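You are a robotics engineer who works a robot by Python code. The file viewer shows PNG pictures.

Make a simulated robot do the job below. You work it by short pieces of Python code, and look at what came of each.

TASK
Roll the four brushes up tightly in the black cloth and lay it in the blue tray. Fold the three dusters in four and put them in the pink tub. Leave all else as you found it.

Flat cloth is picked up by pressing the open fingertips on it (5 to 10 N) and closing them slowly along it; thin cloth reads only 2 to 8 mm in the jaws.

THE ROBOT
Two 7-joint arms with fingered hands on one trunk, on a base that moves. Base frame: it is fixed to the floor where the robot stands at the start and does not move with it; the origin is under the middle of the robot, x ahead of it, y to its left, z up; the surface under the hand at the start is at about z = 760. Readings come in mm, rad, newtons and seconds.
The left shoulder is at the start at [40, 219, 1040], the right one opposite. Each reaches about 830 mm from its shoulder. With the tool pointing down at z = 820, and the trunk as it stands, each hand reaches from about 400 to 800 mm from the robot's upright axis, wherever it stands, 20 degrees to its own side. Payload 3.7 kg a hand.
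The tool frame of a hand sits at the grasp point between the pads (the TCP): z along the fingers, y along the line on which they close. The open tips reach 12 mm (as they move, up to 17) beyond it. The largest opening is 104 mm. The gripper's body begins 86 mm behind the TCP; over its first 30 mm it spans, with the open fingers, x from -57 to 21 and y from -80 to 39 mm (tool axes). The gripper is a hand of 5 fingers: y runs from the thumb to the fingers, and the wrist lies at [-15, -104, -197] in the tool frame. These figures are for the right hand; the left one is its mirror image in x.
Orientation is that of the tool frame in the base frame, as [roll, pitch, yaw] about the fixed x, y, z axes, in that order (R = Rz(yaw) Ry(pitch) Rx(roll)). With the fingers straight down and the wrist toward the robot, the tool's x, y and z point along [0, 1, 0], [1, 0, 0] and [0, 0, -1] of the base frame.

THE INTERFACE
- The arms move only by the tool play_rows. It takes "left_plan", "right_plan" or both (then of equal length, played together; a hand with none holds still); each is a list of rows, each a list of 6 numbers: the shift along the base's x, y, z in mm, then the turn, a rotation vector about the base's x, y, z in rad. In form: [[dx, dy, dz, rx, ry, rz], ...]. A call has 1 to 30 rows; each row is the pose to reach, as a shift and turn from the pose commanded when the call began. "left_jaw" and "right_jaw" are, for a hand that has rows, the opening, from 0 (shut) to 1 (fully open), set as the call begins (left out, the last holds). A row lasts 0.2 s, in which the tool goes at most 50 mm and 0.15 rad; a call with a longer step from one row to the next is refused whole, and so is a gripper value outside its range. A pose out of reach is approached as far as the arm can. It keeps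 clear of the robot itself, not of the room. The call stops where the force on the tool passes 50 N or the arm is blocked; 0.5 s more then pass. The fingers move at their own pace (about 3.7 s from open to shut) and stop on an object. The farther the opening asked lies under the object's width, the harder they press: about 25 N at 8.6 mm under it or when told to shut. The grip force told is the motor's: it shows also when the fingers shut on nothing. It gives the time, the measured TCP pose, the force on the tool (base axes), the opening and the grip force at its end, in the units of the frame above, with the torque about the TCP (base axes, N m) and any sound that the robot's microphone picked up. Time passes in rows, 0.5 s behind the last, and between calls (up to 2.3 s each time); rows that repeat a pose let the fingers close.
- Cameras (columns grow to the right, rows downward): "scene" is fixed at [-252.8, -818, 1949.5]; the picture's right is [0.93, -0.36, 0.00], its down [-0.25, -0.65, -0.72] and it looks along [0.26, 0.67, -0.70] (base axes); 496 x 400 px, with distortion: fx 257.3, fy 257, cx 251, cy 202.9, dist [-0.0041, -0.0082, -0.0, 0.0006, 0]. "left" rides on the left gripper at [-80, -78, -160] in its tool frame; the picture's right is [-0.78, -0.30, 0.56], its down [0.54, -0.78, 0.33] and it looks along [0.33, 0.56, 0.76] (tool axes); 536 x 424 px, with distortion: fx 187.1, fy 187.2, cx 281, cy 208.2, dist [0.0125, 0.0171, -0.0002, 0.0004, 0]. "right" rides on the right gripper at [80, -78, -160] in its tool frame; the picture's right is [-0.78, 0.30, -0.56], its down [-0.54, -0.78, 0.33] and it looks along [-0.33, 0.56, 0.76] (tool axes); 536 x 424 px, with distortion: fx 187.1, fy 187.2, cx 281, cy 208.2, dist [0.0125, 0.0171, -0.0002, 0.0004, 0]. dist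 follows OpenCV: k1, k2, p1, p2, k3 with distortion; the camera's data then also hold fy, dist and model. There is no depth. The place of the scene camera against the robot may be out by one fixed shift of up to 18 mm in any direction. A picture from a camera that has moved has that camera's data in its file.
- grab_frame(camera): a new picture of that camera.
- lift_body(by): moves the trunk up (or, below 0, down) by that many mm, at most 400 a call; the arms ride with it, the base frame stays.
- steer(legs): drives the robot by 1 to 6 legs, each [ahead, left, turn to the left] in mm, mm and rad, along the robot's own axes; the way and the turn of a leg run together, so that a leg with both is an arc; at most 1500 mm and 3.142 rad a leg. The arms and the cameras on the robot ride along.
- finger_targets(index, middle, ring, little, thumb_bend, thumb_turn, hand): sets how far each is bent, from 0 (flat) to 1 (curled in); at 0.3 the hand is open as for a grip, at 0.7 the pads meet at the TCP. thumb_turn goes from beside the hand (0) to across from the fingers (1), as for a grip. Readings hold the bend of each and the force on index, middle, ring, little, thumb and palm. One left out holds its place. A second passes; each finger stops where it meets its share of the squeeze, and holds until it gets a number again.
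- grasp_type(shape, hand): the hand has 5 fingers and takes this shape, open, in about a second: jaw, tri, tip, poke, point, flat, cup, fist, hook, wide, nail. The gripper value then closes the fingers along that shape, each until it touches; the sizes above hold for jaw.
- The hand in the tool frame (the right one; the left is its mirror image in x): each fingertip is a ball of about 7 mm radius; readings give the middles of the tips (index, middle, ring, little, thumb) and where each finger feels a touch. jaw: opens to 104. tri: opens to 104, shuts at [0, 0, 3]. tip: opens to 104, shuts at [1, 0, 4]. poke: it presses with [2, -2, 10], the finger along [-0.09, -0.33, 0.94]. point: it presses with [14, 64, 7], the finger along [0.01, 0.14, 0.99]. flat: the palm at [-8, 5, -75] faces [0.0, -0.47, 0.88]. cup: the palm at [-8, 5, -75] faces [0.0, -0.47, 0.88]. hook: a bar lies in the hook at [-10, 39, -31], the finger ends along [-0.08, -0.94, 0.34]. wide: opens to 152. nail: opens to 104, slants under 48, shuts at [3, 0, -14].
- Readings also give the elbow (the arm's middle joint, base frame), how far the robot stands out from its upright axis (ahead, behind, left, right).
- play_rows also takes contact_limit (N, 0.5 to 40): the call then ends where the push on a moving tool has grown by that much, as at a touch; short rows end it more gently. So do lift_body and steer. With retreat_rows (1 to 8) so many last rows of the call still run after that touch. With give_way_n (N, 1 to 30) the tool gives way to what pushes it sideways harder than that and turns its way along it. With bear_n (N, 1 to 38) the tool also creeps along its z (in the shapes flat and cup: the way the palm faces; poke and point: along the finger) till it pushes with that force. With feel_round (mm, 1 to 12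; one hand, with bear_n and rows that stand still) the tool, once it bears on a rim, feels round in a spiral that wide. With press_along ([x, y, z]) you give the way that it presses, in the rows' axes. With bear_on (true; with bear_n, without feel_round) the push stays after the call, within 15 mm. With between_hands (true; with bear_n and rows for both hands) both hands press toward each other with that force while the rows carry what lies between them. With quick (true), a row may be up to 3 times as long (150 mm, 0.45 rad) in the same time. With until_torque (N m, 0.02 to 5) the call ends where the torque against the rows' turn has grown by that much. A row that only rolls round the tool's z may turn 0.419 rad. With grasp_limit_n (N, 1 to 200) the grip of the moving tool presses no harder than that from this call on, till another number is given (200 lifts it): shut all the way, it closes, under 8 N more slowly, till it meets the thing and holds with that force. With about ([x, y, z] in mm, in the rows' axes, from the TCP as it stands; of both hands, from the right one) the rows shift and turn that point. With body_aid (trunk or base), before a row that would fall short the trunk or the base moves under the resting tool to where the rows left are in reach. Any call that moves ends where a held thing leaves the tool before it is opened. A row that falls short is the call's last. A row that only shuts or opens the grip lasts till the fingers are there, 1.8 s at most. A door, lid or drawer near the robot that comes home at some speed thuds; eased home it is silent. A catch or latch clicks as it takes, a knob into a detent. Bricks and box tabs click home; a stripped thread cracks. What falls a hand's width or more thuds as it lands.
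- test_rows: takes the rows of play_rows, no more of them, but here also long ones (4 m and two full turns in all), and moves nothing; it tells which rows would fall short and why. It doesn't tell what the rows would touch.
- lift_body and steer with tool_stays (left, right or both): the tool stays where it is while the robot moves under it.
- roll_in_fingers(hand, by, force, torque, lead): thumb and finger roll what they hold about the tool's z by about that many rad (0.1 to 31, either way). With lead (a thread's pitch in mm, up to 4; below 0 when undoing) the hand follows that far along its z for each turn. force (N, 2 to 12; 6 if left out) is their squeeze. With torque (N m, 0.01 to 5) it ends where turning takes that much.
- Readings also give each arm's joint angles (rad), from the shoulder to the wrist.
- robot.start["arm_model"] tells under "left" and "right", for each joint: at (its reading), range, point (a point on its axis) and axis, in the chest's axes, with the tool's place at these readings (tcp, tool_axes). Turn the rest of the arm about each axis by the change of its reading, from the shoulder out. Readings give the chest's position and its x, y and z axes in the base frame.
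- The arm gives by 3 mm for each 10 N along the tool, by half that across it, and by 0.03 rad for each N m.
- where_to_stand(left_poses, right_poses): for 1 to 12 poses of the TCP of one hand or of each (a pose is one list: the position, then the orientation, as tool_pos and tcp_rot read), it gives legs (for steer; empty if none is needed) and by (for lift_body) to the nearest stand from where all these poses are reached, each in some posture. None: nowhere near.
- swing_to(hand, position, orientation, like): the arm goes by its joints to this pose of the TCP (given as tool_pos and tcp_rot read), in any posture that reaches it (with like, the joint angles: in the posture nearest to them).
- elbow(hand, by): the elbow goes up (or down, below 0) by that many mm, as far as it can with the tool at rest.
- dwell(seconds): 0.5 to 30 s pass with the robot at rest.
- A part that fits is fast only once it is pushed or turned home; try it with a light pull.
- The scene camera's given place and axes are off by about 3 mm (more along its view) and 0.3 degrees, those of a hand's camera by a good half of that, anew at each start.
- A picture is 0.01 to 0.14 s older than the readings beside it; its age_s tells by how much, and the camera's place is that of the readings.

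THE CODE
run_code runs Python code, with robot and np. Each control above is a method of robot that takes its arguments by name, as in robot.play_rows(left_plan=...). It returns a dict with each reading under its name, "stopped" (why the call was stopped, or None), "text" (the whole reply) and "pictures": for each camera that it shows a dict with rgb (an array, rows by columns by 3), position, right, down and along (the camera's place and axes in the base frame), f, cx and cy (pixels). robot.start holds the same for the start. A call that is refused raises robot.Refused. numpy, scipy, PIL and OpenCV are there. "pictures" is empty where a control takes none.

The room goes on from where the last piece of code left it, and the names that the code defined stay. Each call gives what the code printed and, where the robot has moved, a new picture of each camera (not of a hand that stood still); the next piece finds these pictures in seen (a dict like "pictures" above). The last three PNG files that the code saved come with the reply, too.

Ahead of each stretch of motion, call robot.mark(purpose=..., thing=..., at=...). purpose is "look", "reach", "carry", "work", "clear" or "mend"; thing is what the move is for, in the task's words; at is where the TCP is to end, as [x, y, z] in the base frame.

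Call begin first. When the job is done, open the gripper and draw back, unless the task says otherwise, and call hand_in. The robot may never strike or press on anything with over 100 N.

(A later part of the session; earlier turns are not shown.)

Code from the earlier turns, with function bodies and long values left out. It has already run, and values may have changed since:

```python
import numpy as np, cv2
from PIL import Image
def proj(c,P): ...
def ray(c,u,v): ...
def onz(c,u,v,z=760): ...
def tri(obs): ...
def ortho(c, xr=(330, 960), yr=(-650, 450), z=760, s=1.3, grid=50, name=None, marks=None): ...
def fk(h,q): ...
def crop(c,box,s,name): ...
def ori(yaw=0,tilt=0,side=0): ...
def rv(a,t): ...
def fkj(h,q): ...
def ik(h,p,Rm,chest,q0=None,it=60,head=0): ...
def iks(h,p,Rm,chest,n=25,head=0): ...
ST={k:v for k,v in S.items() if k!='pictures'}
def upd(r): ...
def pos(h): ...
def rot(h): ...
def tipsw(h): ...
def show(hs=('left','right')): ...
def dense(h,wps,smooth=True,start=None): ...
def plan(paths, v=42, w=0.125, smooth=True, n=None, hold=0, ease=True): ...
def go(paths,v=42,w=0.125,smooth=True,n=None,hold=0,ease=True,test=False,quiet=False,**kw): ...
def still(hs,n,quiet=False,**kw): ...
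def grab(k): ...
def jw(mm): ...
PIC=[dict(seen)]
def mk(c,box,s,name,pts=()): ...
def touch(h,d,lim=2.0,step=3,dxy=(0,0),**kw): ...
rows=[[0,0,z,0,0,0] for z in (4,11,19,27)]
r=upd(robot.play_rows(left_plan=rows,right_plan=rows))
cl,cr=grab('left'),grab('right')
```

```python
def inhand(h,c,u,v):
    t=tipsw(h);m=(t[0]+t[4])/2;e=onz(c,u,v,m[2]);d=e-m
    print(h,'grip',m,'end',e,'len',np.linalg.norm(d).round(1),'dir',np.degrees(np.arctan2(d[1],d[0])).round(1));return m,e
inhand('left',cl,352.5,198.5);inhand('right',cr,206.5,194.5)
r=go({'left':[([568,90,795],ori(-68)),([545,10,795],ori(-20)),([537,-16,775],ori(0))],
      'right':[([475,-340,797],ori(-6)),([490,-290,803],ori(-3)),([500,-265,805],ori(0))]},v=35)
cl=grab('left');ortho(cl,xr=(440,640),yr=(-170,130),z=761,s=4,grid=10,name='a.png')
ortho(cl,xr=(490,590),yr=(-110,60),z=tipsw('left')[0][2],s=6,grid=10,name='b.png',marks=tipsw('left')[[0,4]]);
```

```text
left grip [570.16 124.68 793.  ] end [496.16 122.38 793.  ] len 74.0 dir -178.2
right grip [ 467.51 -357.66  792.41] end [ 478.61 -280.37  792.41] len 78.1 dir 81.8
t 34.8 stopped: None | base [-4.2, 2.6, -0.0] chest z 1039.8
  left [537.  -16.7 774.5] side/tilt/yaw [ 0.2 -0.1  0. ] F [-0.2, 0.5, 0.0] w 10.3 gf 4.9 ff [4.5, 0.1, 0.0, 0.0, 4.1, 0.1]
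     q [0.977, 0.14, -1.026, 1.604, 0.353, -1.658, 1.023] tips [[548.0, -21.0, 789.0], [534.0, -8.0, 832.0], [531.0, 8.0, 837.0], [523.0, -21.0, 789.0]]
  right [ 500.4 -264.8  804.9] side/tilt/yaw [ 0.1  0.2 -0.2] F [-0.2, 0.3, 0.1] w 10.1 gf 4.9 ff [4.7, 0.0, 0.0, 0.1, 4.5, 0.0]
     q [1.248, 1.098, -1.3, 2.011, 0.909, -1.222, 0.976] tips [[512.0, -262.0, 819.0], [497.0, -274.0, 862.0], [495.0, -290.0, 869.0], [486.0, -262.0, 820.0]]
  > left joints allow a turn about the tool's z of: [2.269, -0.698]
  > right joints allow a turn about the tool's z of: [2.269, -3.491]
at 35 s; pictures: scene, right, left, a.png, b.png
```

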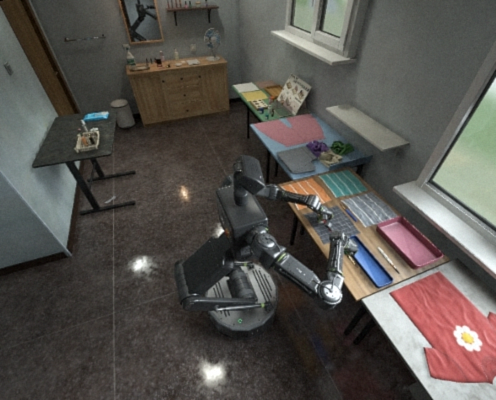

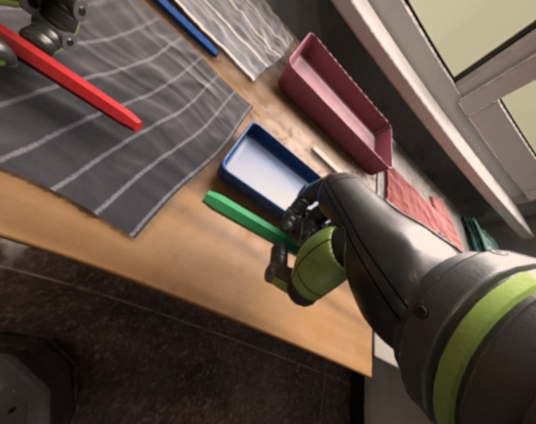

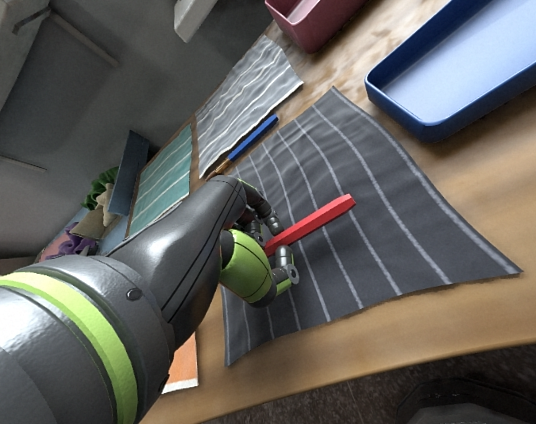

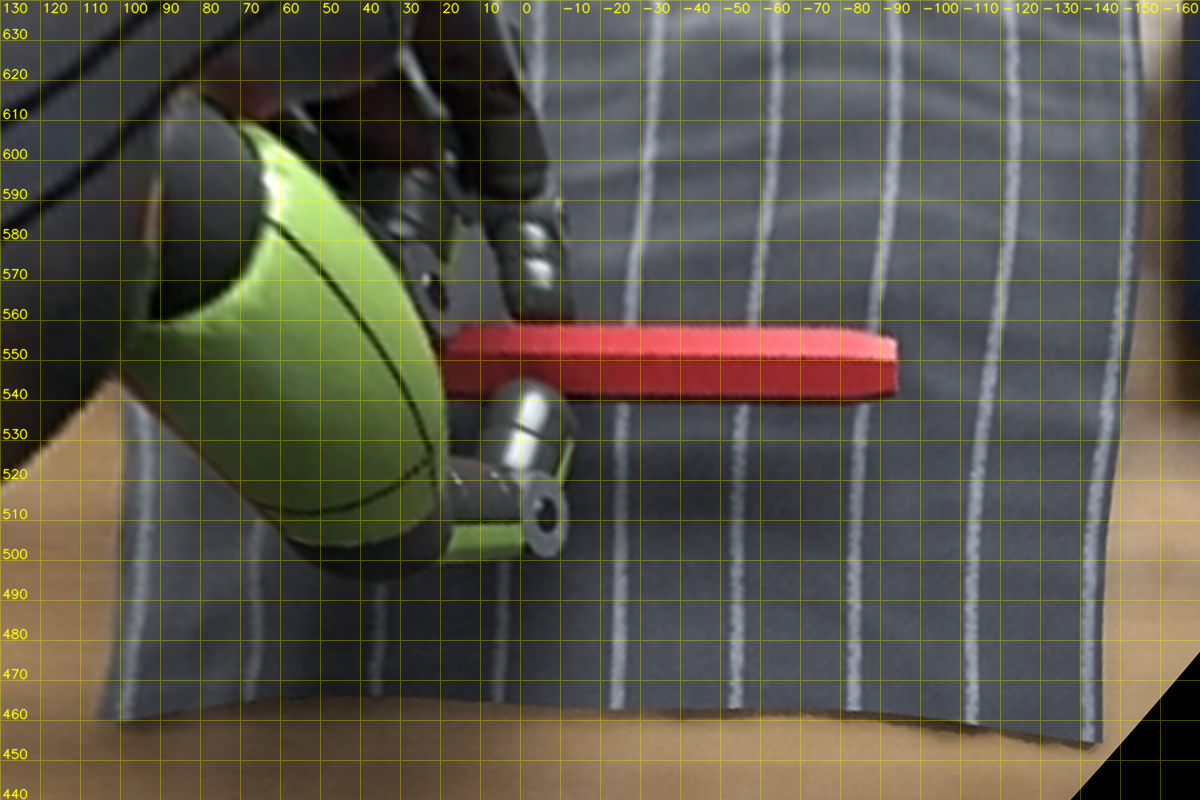

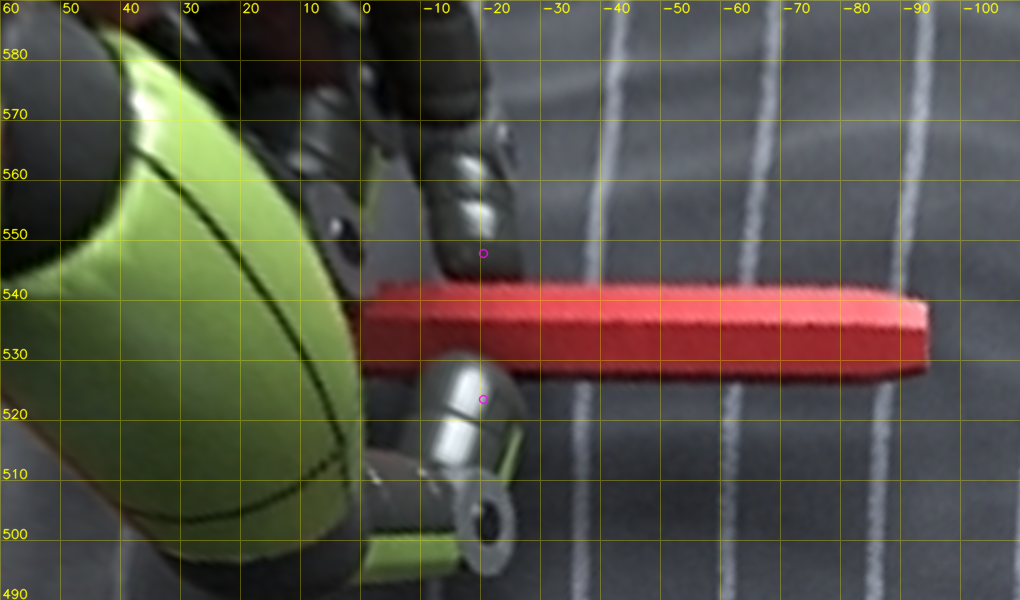

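```python
go({'left':[([537.5,-20,760],None)]},v=10,quiet=True)
touch('left',7,lim=1.2,step=2)
robot.mark(purpose='clear',thing='red brush',at=[537,-20,790])
r=upd(robot.play_rows(left_plan=[[0,0,1.5,0,0,0]]*3,left_jaw=jw(22)));show(('left',))
```

```text
t 36.9 stopped: None | base [-4.2, 2.6, -0.0] chest z 1039.8
  left [537.8 -19.3 753.5] side/tilt/yaw [ 0.2 -0.1 -0.2] F [-0.2, 0.2, 0.9] w 10.3 gf 4.6 ff [4.5, 0.0, 0.0, 0.1, 4.2, 0.0]
     q [0.946, 0.136, -1.044, 1.576, 0.325, -1.611, 1.028] tips [[549.0, -23.0, 768.0], [535.0, -11.0, 811.0], [532.0, 6.0, 816.0], [524.0, -23.0, 768.0]]
  > left joints allow a turn about the tool's z of: [2.269, -1.571]
t 38.0 stopped: None | base [-4.2, 2.6, -0.0] chest z 1039.8
  left [537.4 -19.7 754.3] side/tilt/yaw [ 0.2 -0.1 -0.2] F [-0.1, -0.2, 0.0] w 22.4 gf 0.0 ff [0.0, 0.0, 0.0, 0.1, 0.0, 0.0]
     q [0.948, 0.136, -1.044, 1.578, 0.326, -1.613, 1.028] tips [[555.0, -23.0, 768.0], [534.0, -11.0, 806.0], [531.0, 6.0, 814.0], [519.0, -23.0, 769.0]]
  > left joints allow a turn about the tool's z of: [2.269, -1.571]
at 38 s; pictures: scene, left
```

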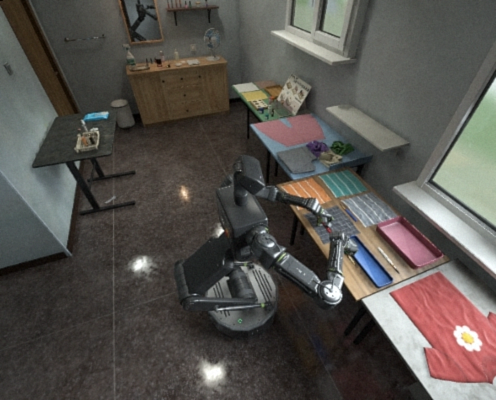

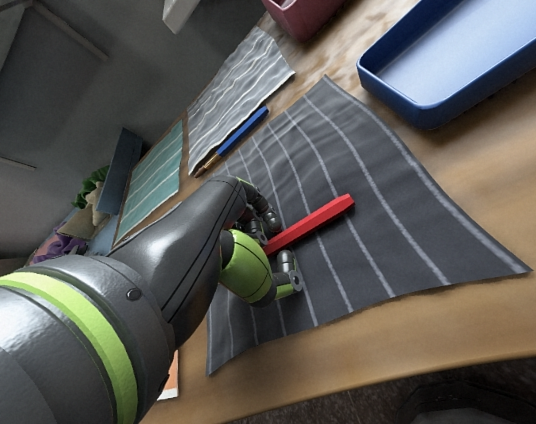

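```python
robot.mark(purpose='carry',thing='green brush to the black cloth',at=[570,-28,755])
pl=pos('left')
r=go({'left':[(pl+[0,0,24],None),([555,70,797],None),([590,205,800],ori(0))],
      'right':[([503,-258,805],None),([535,-170,803],None),([570,-35,782],ori(-.6))]},v=40)
cr=grab('right');ortho(cr,xr=(440,640),yr=(-170,130),z=767,s=4,grid=10,name='a.png')
ortho(cr,xr=(520,620),yr=(-90,90),z=tipsw('right')[0][2]+1,s=6,grid=10,name='b.png',marks=tipsw('right')[[0,4]]);
```

```text
t 40.6 stopped: None | base [-4.2, 2.6, -0.0] chest z 1040.0
  left [589.7 205.6 800.5] side/tilt/yaw [-0.1 -0.   0.2] F [-0.2, 0.0, 0.3] w 22.6 gf 0.3 ff [0.1, 0.1, 0.1, 0.0, 0.0, 0.0]
     q [0.955, 0.613, -0.782, 1.644, 0.649, -1.459, 0.674] tips [[607.0, 203.0, 815.0], [586.0, 214.0, 848.0], [582.0, 230.0, 855.0], [571.0, 202.0, 816.0]]
  right [569.9 -34.9 782.3] side/tilt/yaw [-0.3 -0.  -0.2] F [0.0, 0.5, 0.1] w 10.1 gf 5.2 ff [4.8, 0.0, 0.0, 0.1, 4.5, 0.0]
     q [1.311, 0.36, -1.403, 1.571, 0.723, -1.405, 1.215] tips [[581.0, -32.0, 796.0], [567.0, -44.0, 840.0], [564.0, -59.0, 846.0], [556.0, -32.0, 798.0]]
  > left joints allow a turn about the tool's z of: [1.92, -2.094]
  > right joints allow a turn about the tool's z of: [1.745, -2.094]
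at 41 s; pictures: scene, right, left, a.png, b.png
```

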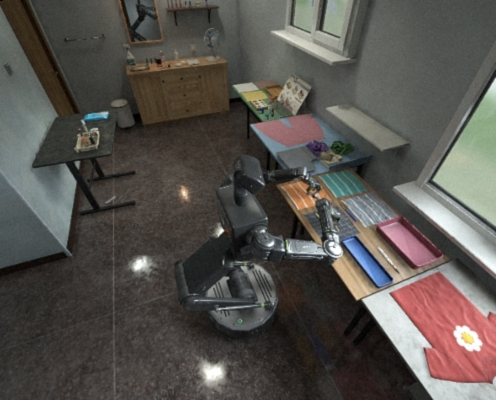

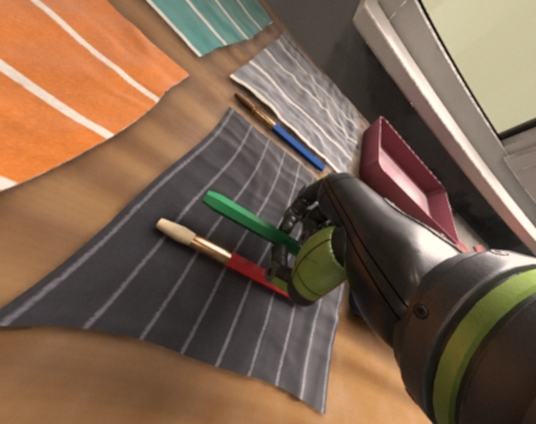

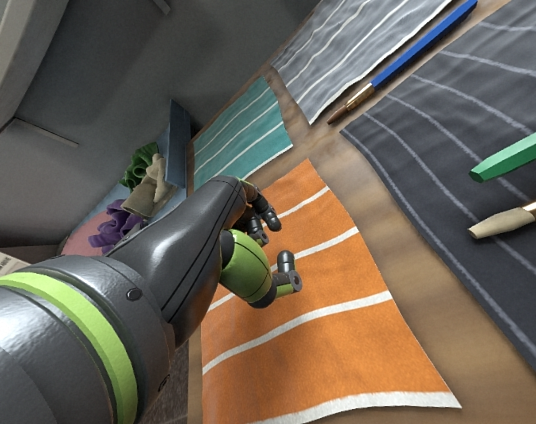

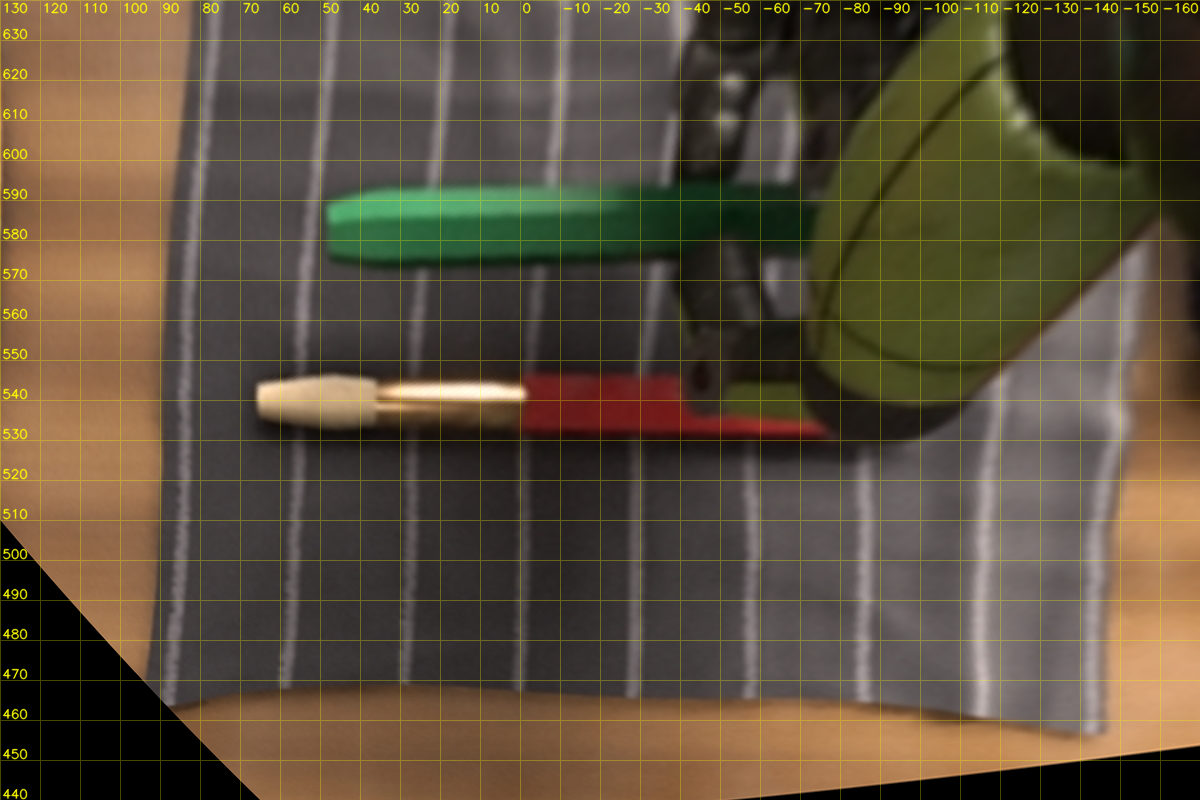

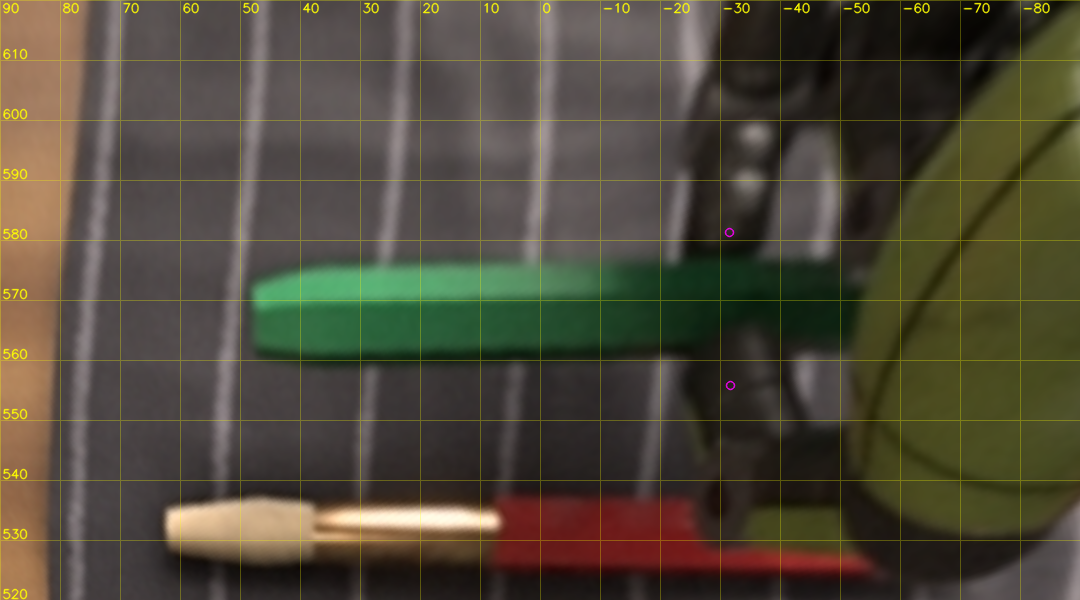

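```python
go({'right':[([571.8,-36,764],ori(-1.6))]},v=10,quiet=True)
touch('right',7,lim=1.0,step=2)
robot.mark(purpose='clear',thing='green brush',at=[572,-36,790])
r=upd(robot.play_rows(right_plan=[[0,0,1,0,0,0]]*3,right_jaw=jw(19)));show(('right',))
ortho(grab('right'),xr=(500,620),yr=(-130,100),z=767,s=5,grid=10,name='a.png');
```

```text
t 43.2 stopped: stopped in row 4 (right hand): the force on the tool changed by as much as was asked; the commanded pose now lies on the row's line, as far along as the tool got | base [-4.2, 2.6, -0.0] chest z 1040.0
  right [571.2 -35.7 758.9] side/tilt/yaw [-0.   0.1 -2. ] F [0.2, 0.2, 0.7] w 10.1 gf 5.2 ff [4.8, 0.0, 0.0, 0.1, 5.5, 0.0]
     q [1.267, 0.351, -1.415, 1.545, 0.677, -1.382, 1.248] tips [[583.0, -33.0, 773.0], [568.0, -45.0, 816.0], [565.0, -60.0, 823.0], [557.0, -32.0, 774.0]]
  > right joints allow a turn about the tool's z of: [1.571, -2.094]
  > stopped in row 4 (right hand): the force on the tool changed by as much as was asked; the commanded pose now lies on the row's line, as far along as the tool got
t 44.2 stopped: None | base [-4.2, 2.6, -0.0] chest z 1040.0
  right [572.  -36.1 760.3] side/tilt/yaw [-0.   0.1 -2. ] F [-0.3, 0.3, 1.0] w 19.4 gf 0.2 ff [0.0, 0.0, 0.0, 0.0, 0.7, 0.0]
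     q [1.269, 0.351, -1.414, 1.543, 0.679, -1.382, 1.246] tips [[587.0, -33.0, 774.0], [569.0, -45.0, 818.0], [566.0, -61.0, 824.0], [554.0, -33.0, 776.0]]
  > right joints allow a turn about the tool's z of: [1.571, -2.094]
at 44 s; pictures: scene, right, a.png
```

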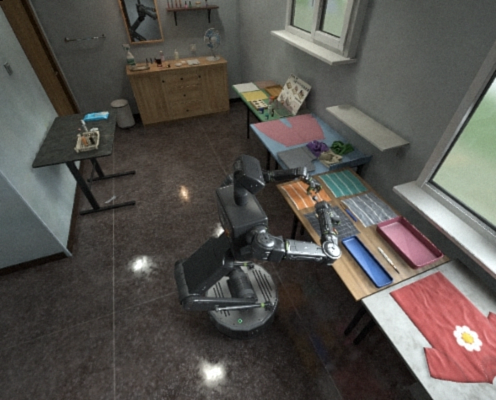

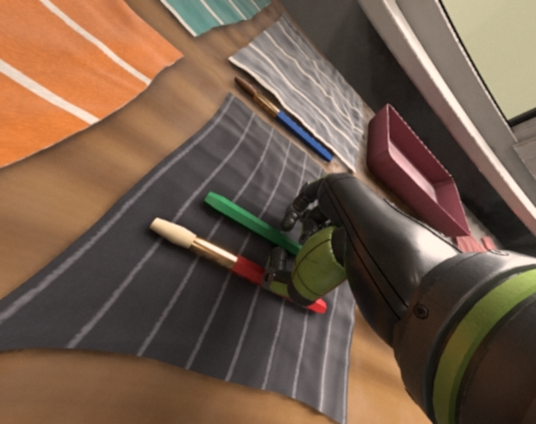

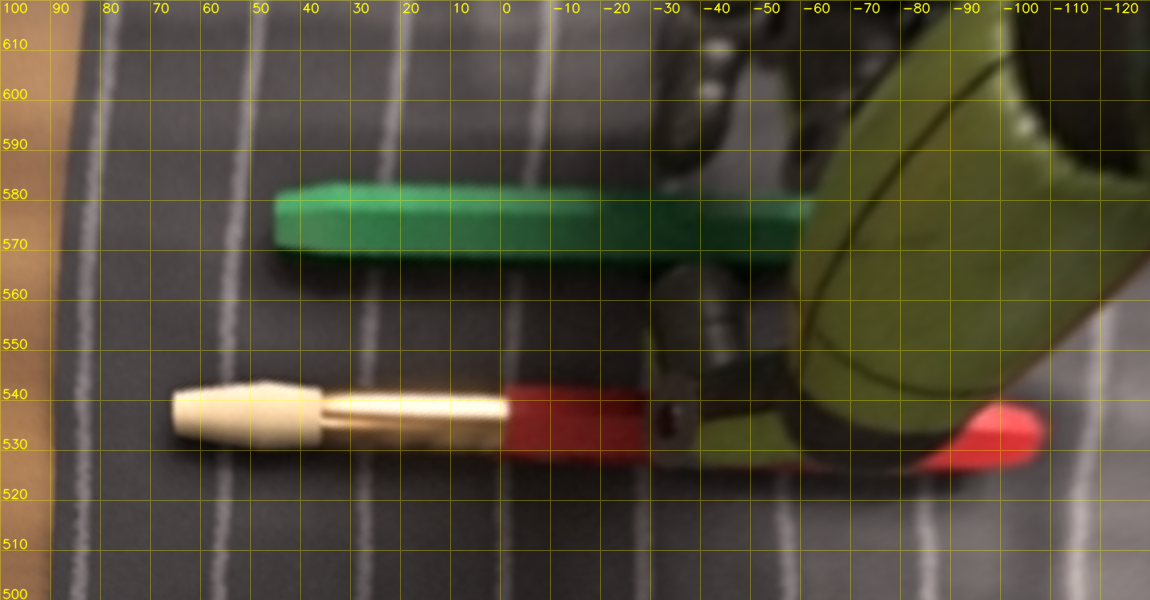

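```python
robot.mark(purpose='reach',thing='white brush and blue brush',at=[730,-366,755])
pr=pos('right')
r=go({'right':[(pr+[0,0,24],None),([585,-130,805],None),([605,-360,810],ori(-2))]},v=45,right_jaw=jw(24))
r=upd(robot.lift_body(by=110,tool_stays='both'));show()
r=upd(robot.steer(legs=[[120,0,0]]));show()
```

```text
t 46.9 stopped: None | base [-4.2, 2.6, -0.0] chest z 1040.3
  right [ 605.  -360.9  808.5] side/tilt/yaw [-0.2 -0.2 -1.8] F [-0.2, 0.2, 0.2] w 24.5 gf 0.0 ff [0.0, 0.0, 0.1, 0.0, 0.0, 0.0]
     q [1.272, 0.991, -1.23, 1.452, 1.084, -1.061, 0.529] tips [[624.0, -359.0, 822.0], [601.0, -369.0, 856.0], [598.0, -386.0, 864.0], [585.0, -359.0, 823.0]]
  > right joints allow a turn about the tool's z of: [2.094, -1.396]
t 49.2 stopped: None | base [-4.2, 2.6, -0.0] chest z 1148.9
  left [589.5 203.7 799.8] side/tilt/yaw [0.1 0.1 0.2] F [-0.1, 0.3, 0.1] w 22.6 gf 0.1 ff [0.0, 0.1, 0.1, 0.1, 0.1, 0.0]
     q [0.785, 0.59, -0.846, 1.531, 0.524, -1.211, 0.698] tips [[607.0, 201.0, 815.0], [586.0, 212.0, 847.0], [582.0, 228.0, 855.0], [571.0, 200.0, 815.0]]
  right [ 605.  -360.8  808. ] side/tilt/yaw [ 0.2 -0.2 -1.8] F [0.1, 0.2, 0.3] w 24.5 gf 0.1 ff [0.0, 0.0, 0.1, 0.0, 0.0, 0.0]
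     q [1.114, 0.939, -1.321, 1.342, 0.993, -0.812, 0.586] tips [[624.0, -359.0, 821.0], [601.0, -370.0, 855.0], [598.0, -387.0, 864.0], [585.0, -359.0, 822.0]]
t 51.1 stopped: None | base [121.1, -0.7, -0.001] chest z 1149.0
  left [713.3 204.4 801. ] side/tilt/yaw [0.1 0.1 0.2] F [-0.2, -0.3, 0.1] w 22.6 gf 0.0 ff [0.0, 0.0, 0.1, 0.1, 0.0, 0.1]
     q [0.787, 0.592, -0.846, 1.534, 0.524, -1.213, 0.698] tips [[731.0, 202.0, 816.0], [710.0, 213.0, 849.0], [706.0, 229.0, 856.0], [695.0, 201.0, 816.0]]
  right [ 728.9 -361.   808.8] side/tilt/yaw [ 0.2 -0.2 -1.8] F [0.0, 0.2, 0.1] w 24.5 gf 0.1 ff [0.0, 0.0, 0.0, 0.1, 0.1, 0.1]
     q [1.114, 0.941, -1.321, 1.346, 0.993, -0.813, 0.588] tips [[748.0, -359.0, 822.0], [725.0, -370.0, 856.0], [722.0, -387.0, 865.0], [709.0, -359.0, 823.0]]
at 51 s; pictures: scene, right, left
```

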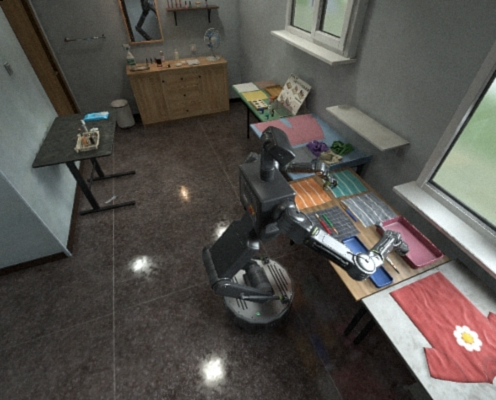

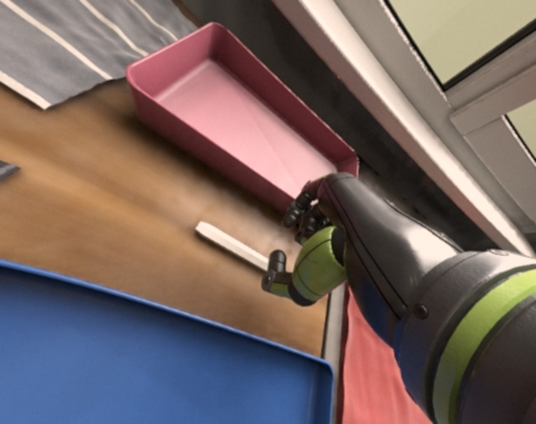

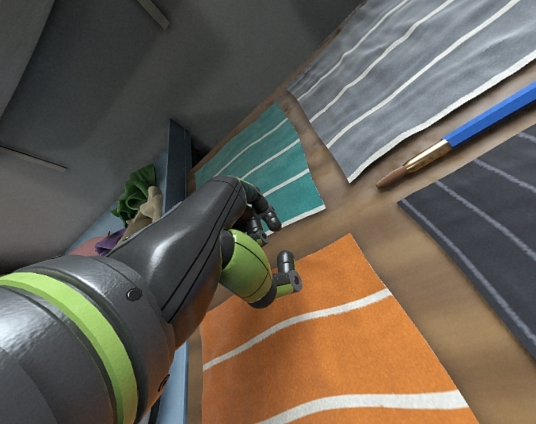

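```python
PIC.append(dict(seen))
ortho(seen['right'],xr=(690,770),yr=(-470,-260),z=766,s=5.5,grid=10,name='b.png',marks=tipsw('right')[[0,4]])
robot.mark(purpose='reach',thing='blue brush',at=[732,14,754])
r=go({'left':[([730,20,790],ori(0))]},v=45)
cl=grab('left')
ortho(cl,xr=(500,790),yr=(-170,120),z=767,s=4,grid=10,name='a.png',marks=tipsw('left')[[0,4]]);
```

```text
t 53.4 stopped: None | base [121.0, -0.7, -0.001] chest z 1148.5
  left [730.2  20.8 789.8] side/tilt/yaw [0.1 0.1 0.2] F [0.0, 0.0, 0.2] w 22.6 gf 0.1 ff [0.1, 0.1, 0.0, 0.0, 0.0, 0.0]
     q [0.899, 0.133, -0.983, 1.239, 0.291, -1.286, 0.88] tips [[748.0, 18.0, 805.0], [727.0, 29.0, 837.0], [723.0, 45.0, 845.0], [711.0, 17.0, 805.0]]
  > left joints allow a turn about the tool's z of: [1.571, -1.047]
at 53 s; pictures: scene, left, b.png, a.png
```

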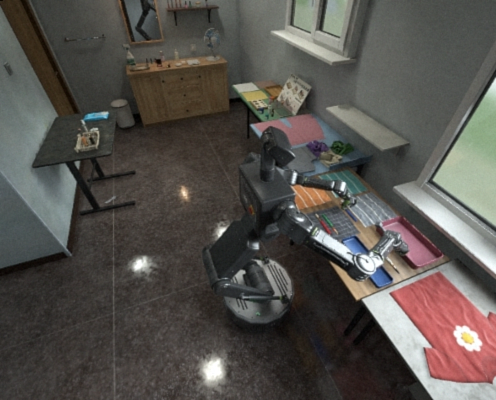

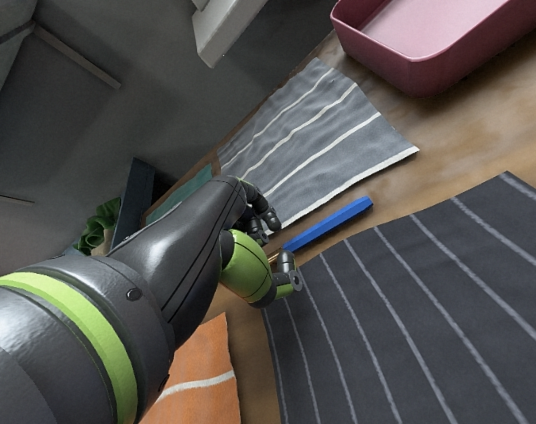

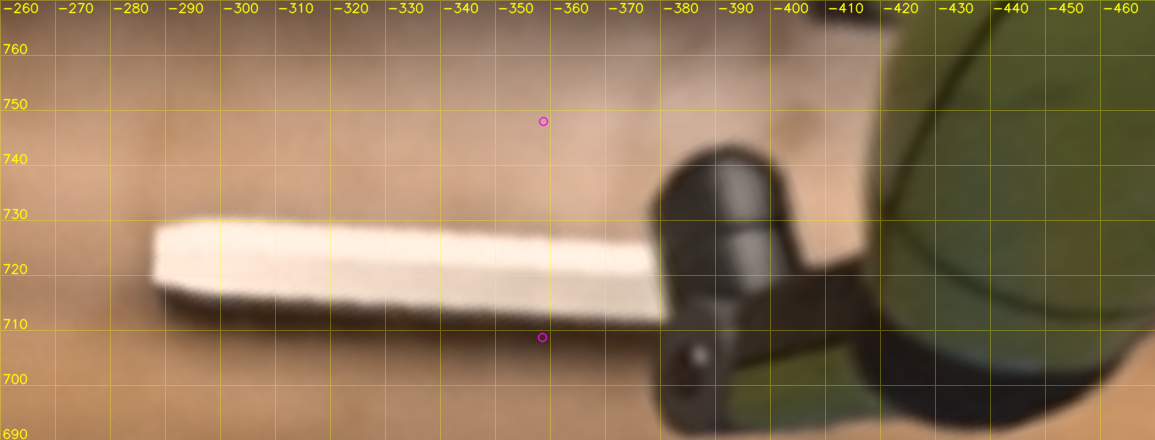

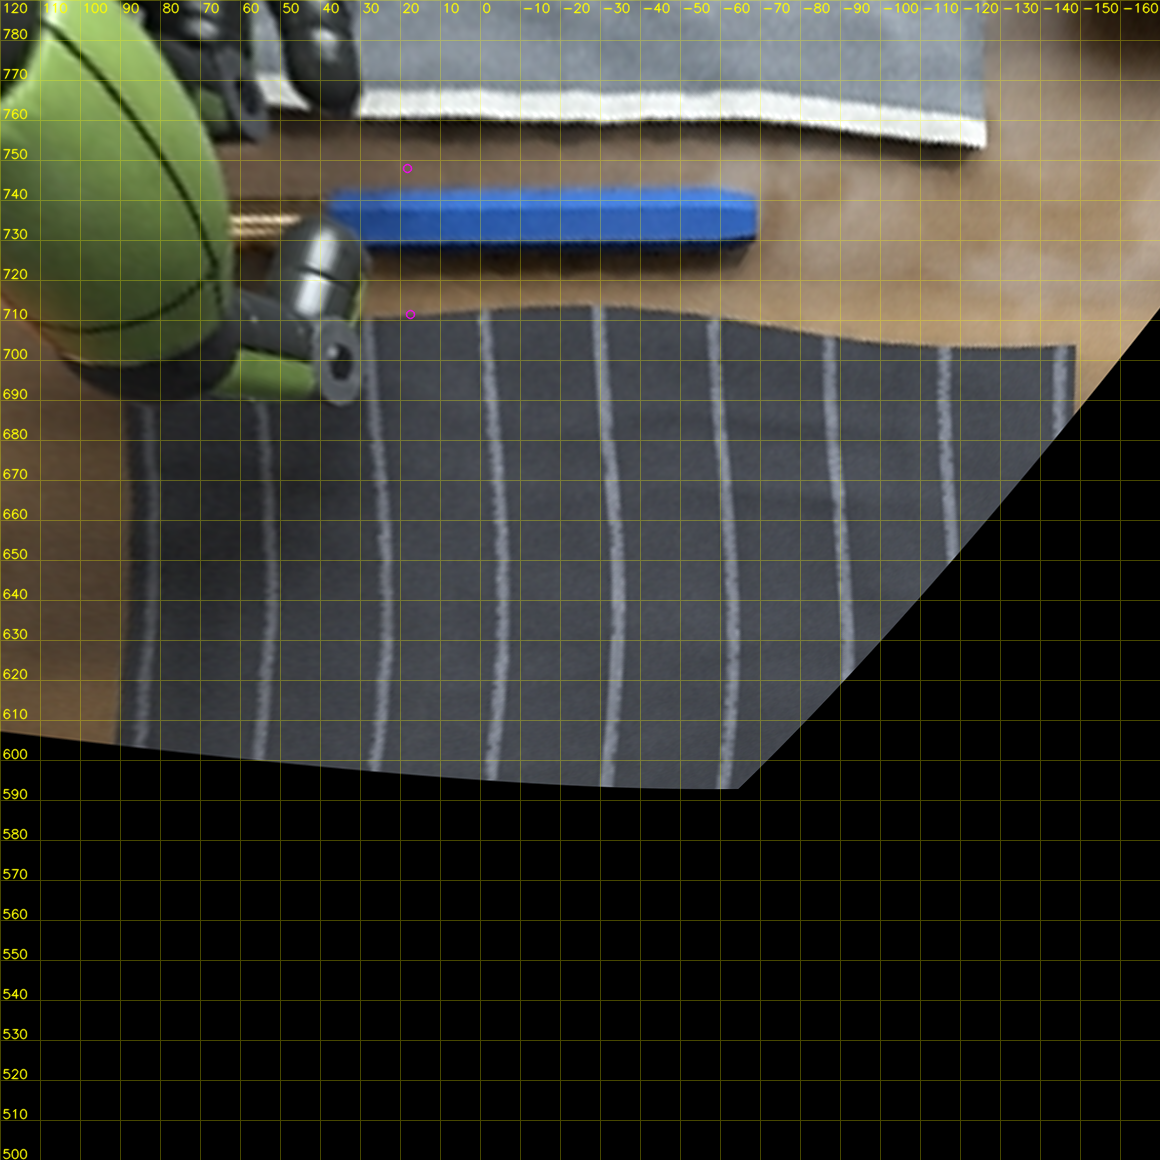

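```python
robot.mark(purpose='reach',thing='blue brush and white brush',at=[736,11,754])
r=go({'left':[([735.5,12,778],ori(.4)),([735.8,11,757.5],None)],'right':[([720,-368,782],ori(-3.3)),([719.5,-368.5,756.5],None)]},v=14,quiet=True);show()
still(('left','right'),6,bear_n=3)
r=still(('left','right'),6,bear_n=3,left_jaw=0,right_jaw=0,grasp_limit_n=5)
robot.mark(purpose='carry',thing='blue brush and white brush to the black cloth',at=[558,-19,767])
rows=[[0,0,z,0,0,0] for z in (4,11,19,27)]
r=upd(robot.play_rows(left_plan=rows,right_plan=rows));show()
```

```text
t 55.1 stopped: None | base [121.0, -0.7, -0.001] chest z 1148.5
  left [735.5  10.9 757.7] side/tilt/yaw [0.1 0.  0.2] F [-0.6, 0.3, -0.2] w 22.6 gf 0.0 ff [0.0, 0.1, 0.0, 0.1, 0.1, 0.0]
     q [0.88, 0.08, -0.998, 1.115, 0.255, -1.189, 0.887] tips [[753.0, 8.0, 773.0], [732.0, 19.0, 805.0], [728.0, 35.0, 813.0], [717.0, 8.0, 773.0]]
  right [ 718.7 -368.   755.9] side/tilt/yaw [-0.   0.1 -3. ] F [-0.1, 0.4, 0.2] w 24.5 gf 0.1 ff [0.0, 0.0, 0.1, 0.0, 0.0, 0.0]
     q [1.018, 0.915, -1.328, 1.285, 0.923, -0.719, 0.635] tips [[738.0, -366.0, 769.0], [715.0, -377.0, 803.0], [711.0, -393.0, 812.0], [699.0, -365.0, 770.0]]
  > left joints allow a turn about the tool's z of: [1.396, -0.873]
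  > right joints allow a turn about the tool's z of: [1.745, -1.047]
t 56.8 stopped: None | base [121.0, -0.7, -0.001] chest z 1148.6
  left [735.9  11.2 751.6] side/tilt/yaw [0.1 0.  0.2] F [-0.4, 0.8, 3.7] w 22.4 gf 0.0 ff [2.2, 0.1, 0.0, 0.0, 0.0, 0.0]
     q [0.874, 0.075, -1.0, 1.093, 0.25, -1.169, 0.887] tips [[755.0, 8.0, 766.0], [732.0, 20.0, 799.0], [729.0, 35.0, 807.0], [717.0, 10.0, 766.0]]
  right [ 719.4 -368.3  749.5] side/tilt/yaw [ 0.   0.1 -2.9] F [-0.3, 0.0, 0.8] w 24.5 gf 0.1 ff [0.5, 0.0, 0.0, 0.0, 0.1, 0.1]
     q [1.009, 0.901, -1.328, 1.26, 0.922, -0.705, 0.628] tips [[739.0, -366.0, 763.0], [716.0, -377.0, 797.0], [712.0, -394.0, 805.0], [699.0, -366.0, 764.0]]
  > left joints allow a turn about the tool's z of: [1.396, -0.873]
  > right joints allow a turn about the tool's z of: [1.745, -0.175]
t 59.1 stopped: None | base [121.0, -0.7, -0.001] chest z 1148.6
  left [735.5  11.1 751.6] side/tilt/yaw [ 0.1 -0.1  0.2] F [0.5, 0.3, 3.0] w 11.2 gf 5.2 ff [6.7, 0.1, 0.0, 0.0, 4.7, 0.0]
     q [0.873, 0.075, -1.0, 1.096, 0.248, -1.169, 0.888] tips [[747.0, 8.0, 766.0], [733.0, 19.0, 809.0], [729.0, 35.0, 816.0], [721.0, 8.0, 766.0]]
  right [ 719.4 -368.2  749.2] side/tilt/yaw [ 0.  -0.  -2.9] F [-0.6, -0.2, 3.4] w 11.2 gf 4.6 ff [6.8, 0.0, 0.1, 0.0, 4.8, 0.0]
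     q [1.005, 0.901, -1.326, 1.26, 0.92, -0.702, 0.628] tips [[732.0, -366.0, 763.0], [715.0, -377.0, 805.0], [713.0, -393.0, 813.0], [706.0, -364.0, 765.0]]
  > left joints allow a turn about the tool's z of: [1.396, -0.873]
  > right joints allow a turn about the tool's z of: [1.745, -0.175]
t 60.4 stopped: None | base [121.1, -0.7, -0.001] chest z 1148.5
  left [735.5  11.  776.9] side/tilt/yaw [0.1 0.1 0.2] F [-0.3, -0.3, -0.4] w 10.6 gf 5.2 ff [4.4, 0.0, 0.0, 0.1, 4.0, 0.0]
     q [0.894, 0.089, -0.981, 1.161, 0.267, -1.241, 0.874] tips [[747.0, 8.0, 791.0], [733.0, 19.0, 834.0], [729.0, 35.0, 841.0], [721.0, 8.0, 791.0]]
  right [ 719.2 -369.   774.5] side/tilt/yaw [-0.   0.1 -3. ] F [0.1, 0.2, 0.1] w 10.6 gf 4.7 ff [3.5, 0.0, 0.1, 0.0, 3.3, 0.1]
     q [1.038, 0.935, -1.309, 1.321, 0.937, -0.763, 0.625] tips [[732.0, -367.0, 789.0], [715.0, -378.0, 831.0], [713.0, -393.0, 838.0], [706.0, -364.0, 790.0]]
  > left joints allow a turn about the tool's z of: [1.396, -0.873]
  > right joints allow a turn about the tool's z of: [1.92, -1.222]
at 60 s; pictures: scene, right, left
```

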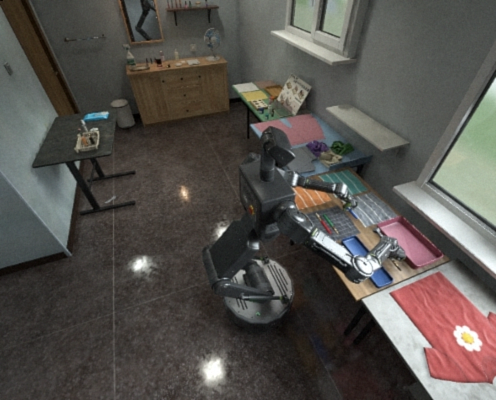

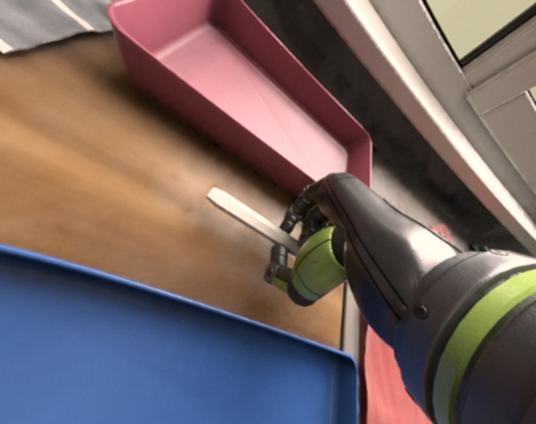

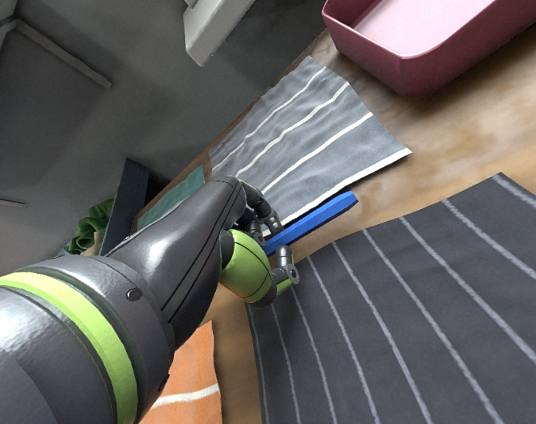

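```python
r=go({'left':[([690,4,790],None),([556,-19,783],ori(-.5))],'right':[([705,-355,805],None),([630,-290,810],ori(-2))]},v=38)
cl=grab('left')
a=ortho(cl,xr=(510,610),yr=(-170,70),z=766,s=5,grid=10)
b=ortho(cl,xr=(510,610),yr=(-170,70),z=tipsw('left')[0][2],s=5,grid=10,marks=tipsw('left')[[0,4]]);Image.fromarray(np.vstack([a,b])).save('a.png')
```

```text
t 62.9 stopped: None | base [121.0, -0.7, -0.001] chest z 1149.0
  left [555.9 -18.6 783.5] side/tilt/yaw [-0.2 -0.1 -0.3] F [0.0, 0.1, -0.1] w 10.6 gf 5.0 ff [4.4, 0.1, 0.1, 0.0, 3.8, 0.1]
     q [0.628, 0.202, -1.124, 1.857, 0.072, -1.658, 1.138] tips [[568.0, -22.0, 798.0], [553.0, -10.0, 841.0], [549.0, 6.0, 848.0], [542.0, -21.0, 798.0]]
  right [ 629.9 -287.9  810.2] side/tilt/yaw [ 0.2  0.1 -2.1] F [-0.1, 0.2, 0.0] w 10.6 gf 4.7 ff [4.0, 0.0, 0.1, 0.1, 3.6, 0.1]
     q [0.97, 1.072, -1.279, 1.871, 0.689, -1.018, 1.014] tips [[642.0, -284.0, 824.0], [626.0, -297.0, 866.0], [624.0, -313.0, 874.0], [616.0, -283.0, 826.0]]
  > left joints allow a turn about the tool's z of: [4.014, -0.698]
  > right joints allow a turn about the tool's z of: [2.443, -3.316]
at 63 s; pictures: scene, right, left, a.png
```

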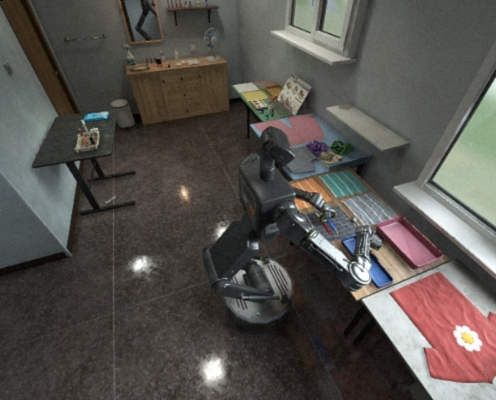

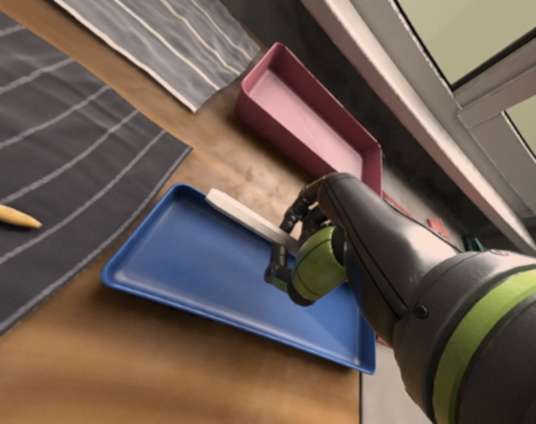

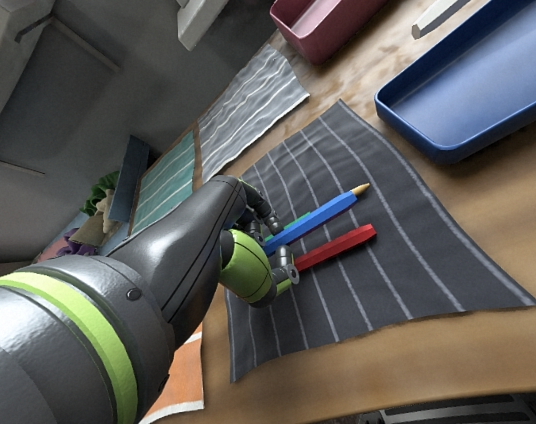

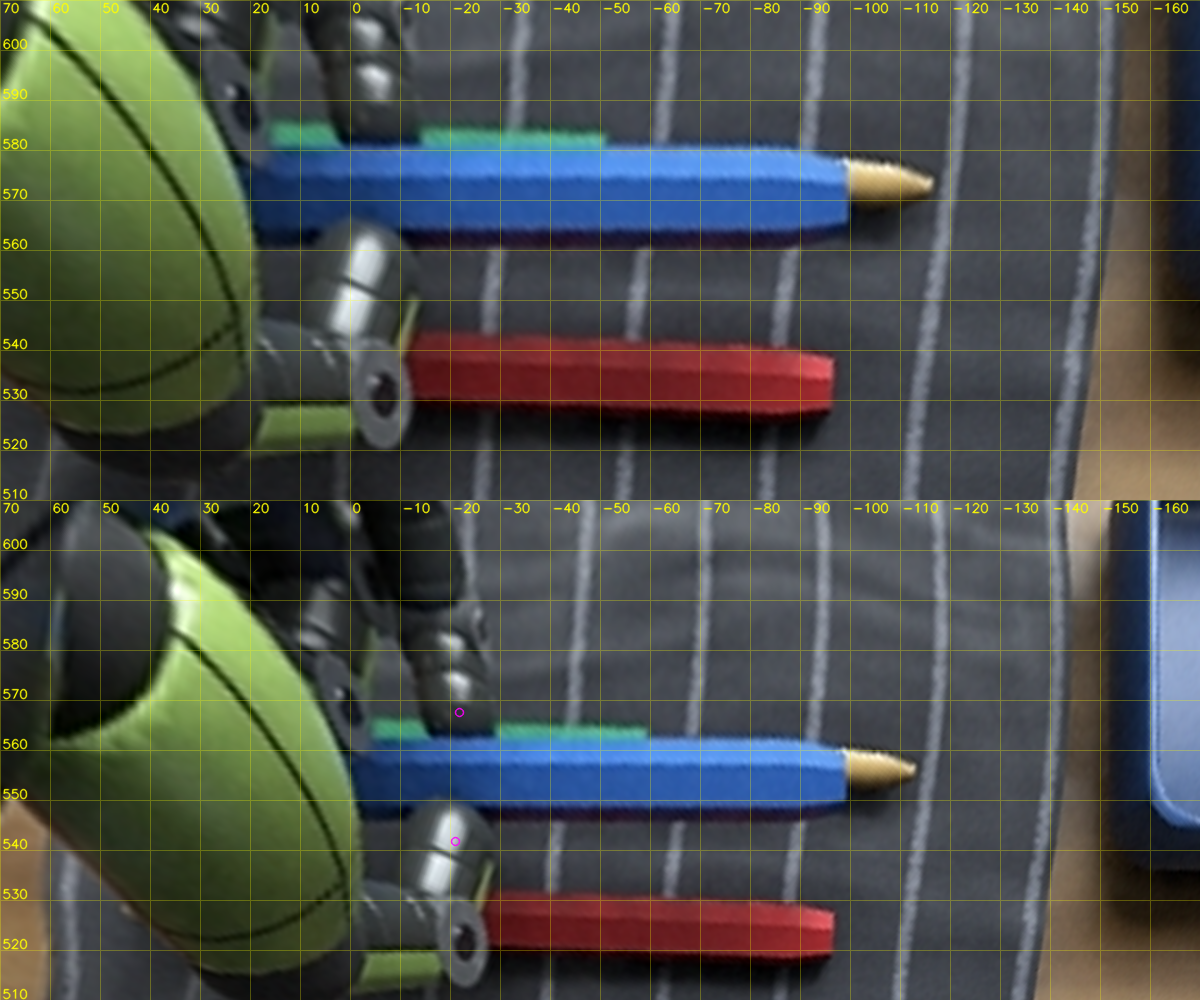

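```python
go({'left':[([562,-19,770],ori(-1.8))]},v=10,quiet=True)
touch('left',8,lim=.9,step=2)
robot.mark(purpose='clear',thing='blue brush',at=[562,-19,790])
r=upd(robot.play_rows(left_plan=[[0,0,1,0,0,0]]*3,left_jaw=jw(19)));show(('left',))
ortho(grab('left'),xr=(500,620),yr=(-170,70),z=766,s=5,grid=10,name='a.png');
```

```text
t 65.3 stopped: stopped in row 4 (left hand): the force on the tool changed by as much as was asked; the commanded pose now lies on the row's line, as far along as the tool got | base [121.0, -0.7, -0.001] chest z 1149.0
  left [562.  -19.5 764.7] side/tilt/yaw [-0.1  0.1 -1.8] F [0.0, 0.3, 0.7] w 10.6 gf 5.3 ff [5.1, 0.0, 0.0, 0.0, 3.9, 0.0]
     q [0.616, 0.208, -1.131, 1.801, 0.07, -1.583, 1.121] tips [[574.0, -23.0, 779.0], [560.0, -11.0, 822.0], [556.0, 5.0, 829.0], [548.0, -22.0, 779.0]]
  > left joints allow a turn about the tool's z of: [3.84, -0.873]
  > stopped in row 4 (left hand): the force on the tool changed by as much as was asked; the commanded pose now lies on the row's line, as far along as the tool got
t 66.5 stopped: None | base [121.0, -0.7, -0.001] chest z 1149.0
  left [562.3 -19.  765.7] side/tilt/yaw [-0.1  0.1 -1.8] F [-0.1, 0.1, 0.2] w 18.8 gf 0.1 ff [0.0, 0.1, 0.0, 0.0, 0.0, 0.1]
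     q [0.618, 0.208, -1.129, 1.803, 0.072, -1.585, 1.119] tips [[579.0, -22.0, 779.0], [559.0, -12.0, 815.0], [556.0, 6.0, 823.0], [545.0, -21.0, 780.0]]
  > left joints allow a turn about the tool's z of: [3.84, -0.698]
at 66 s; pictures: scene, left, a.png
```

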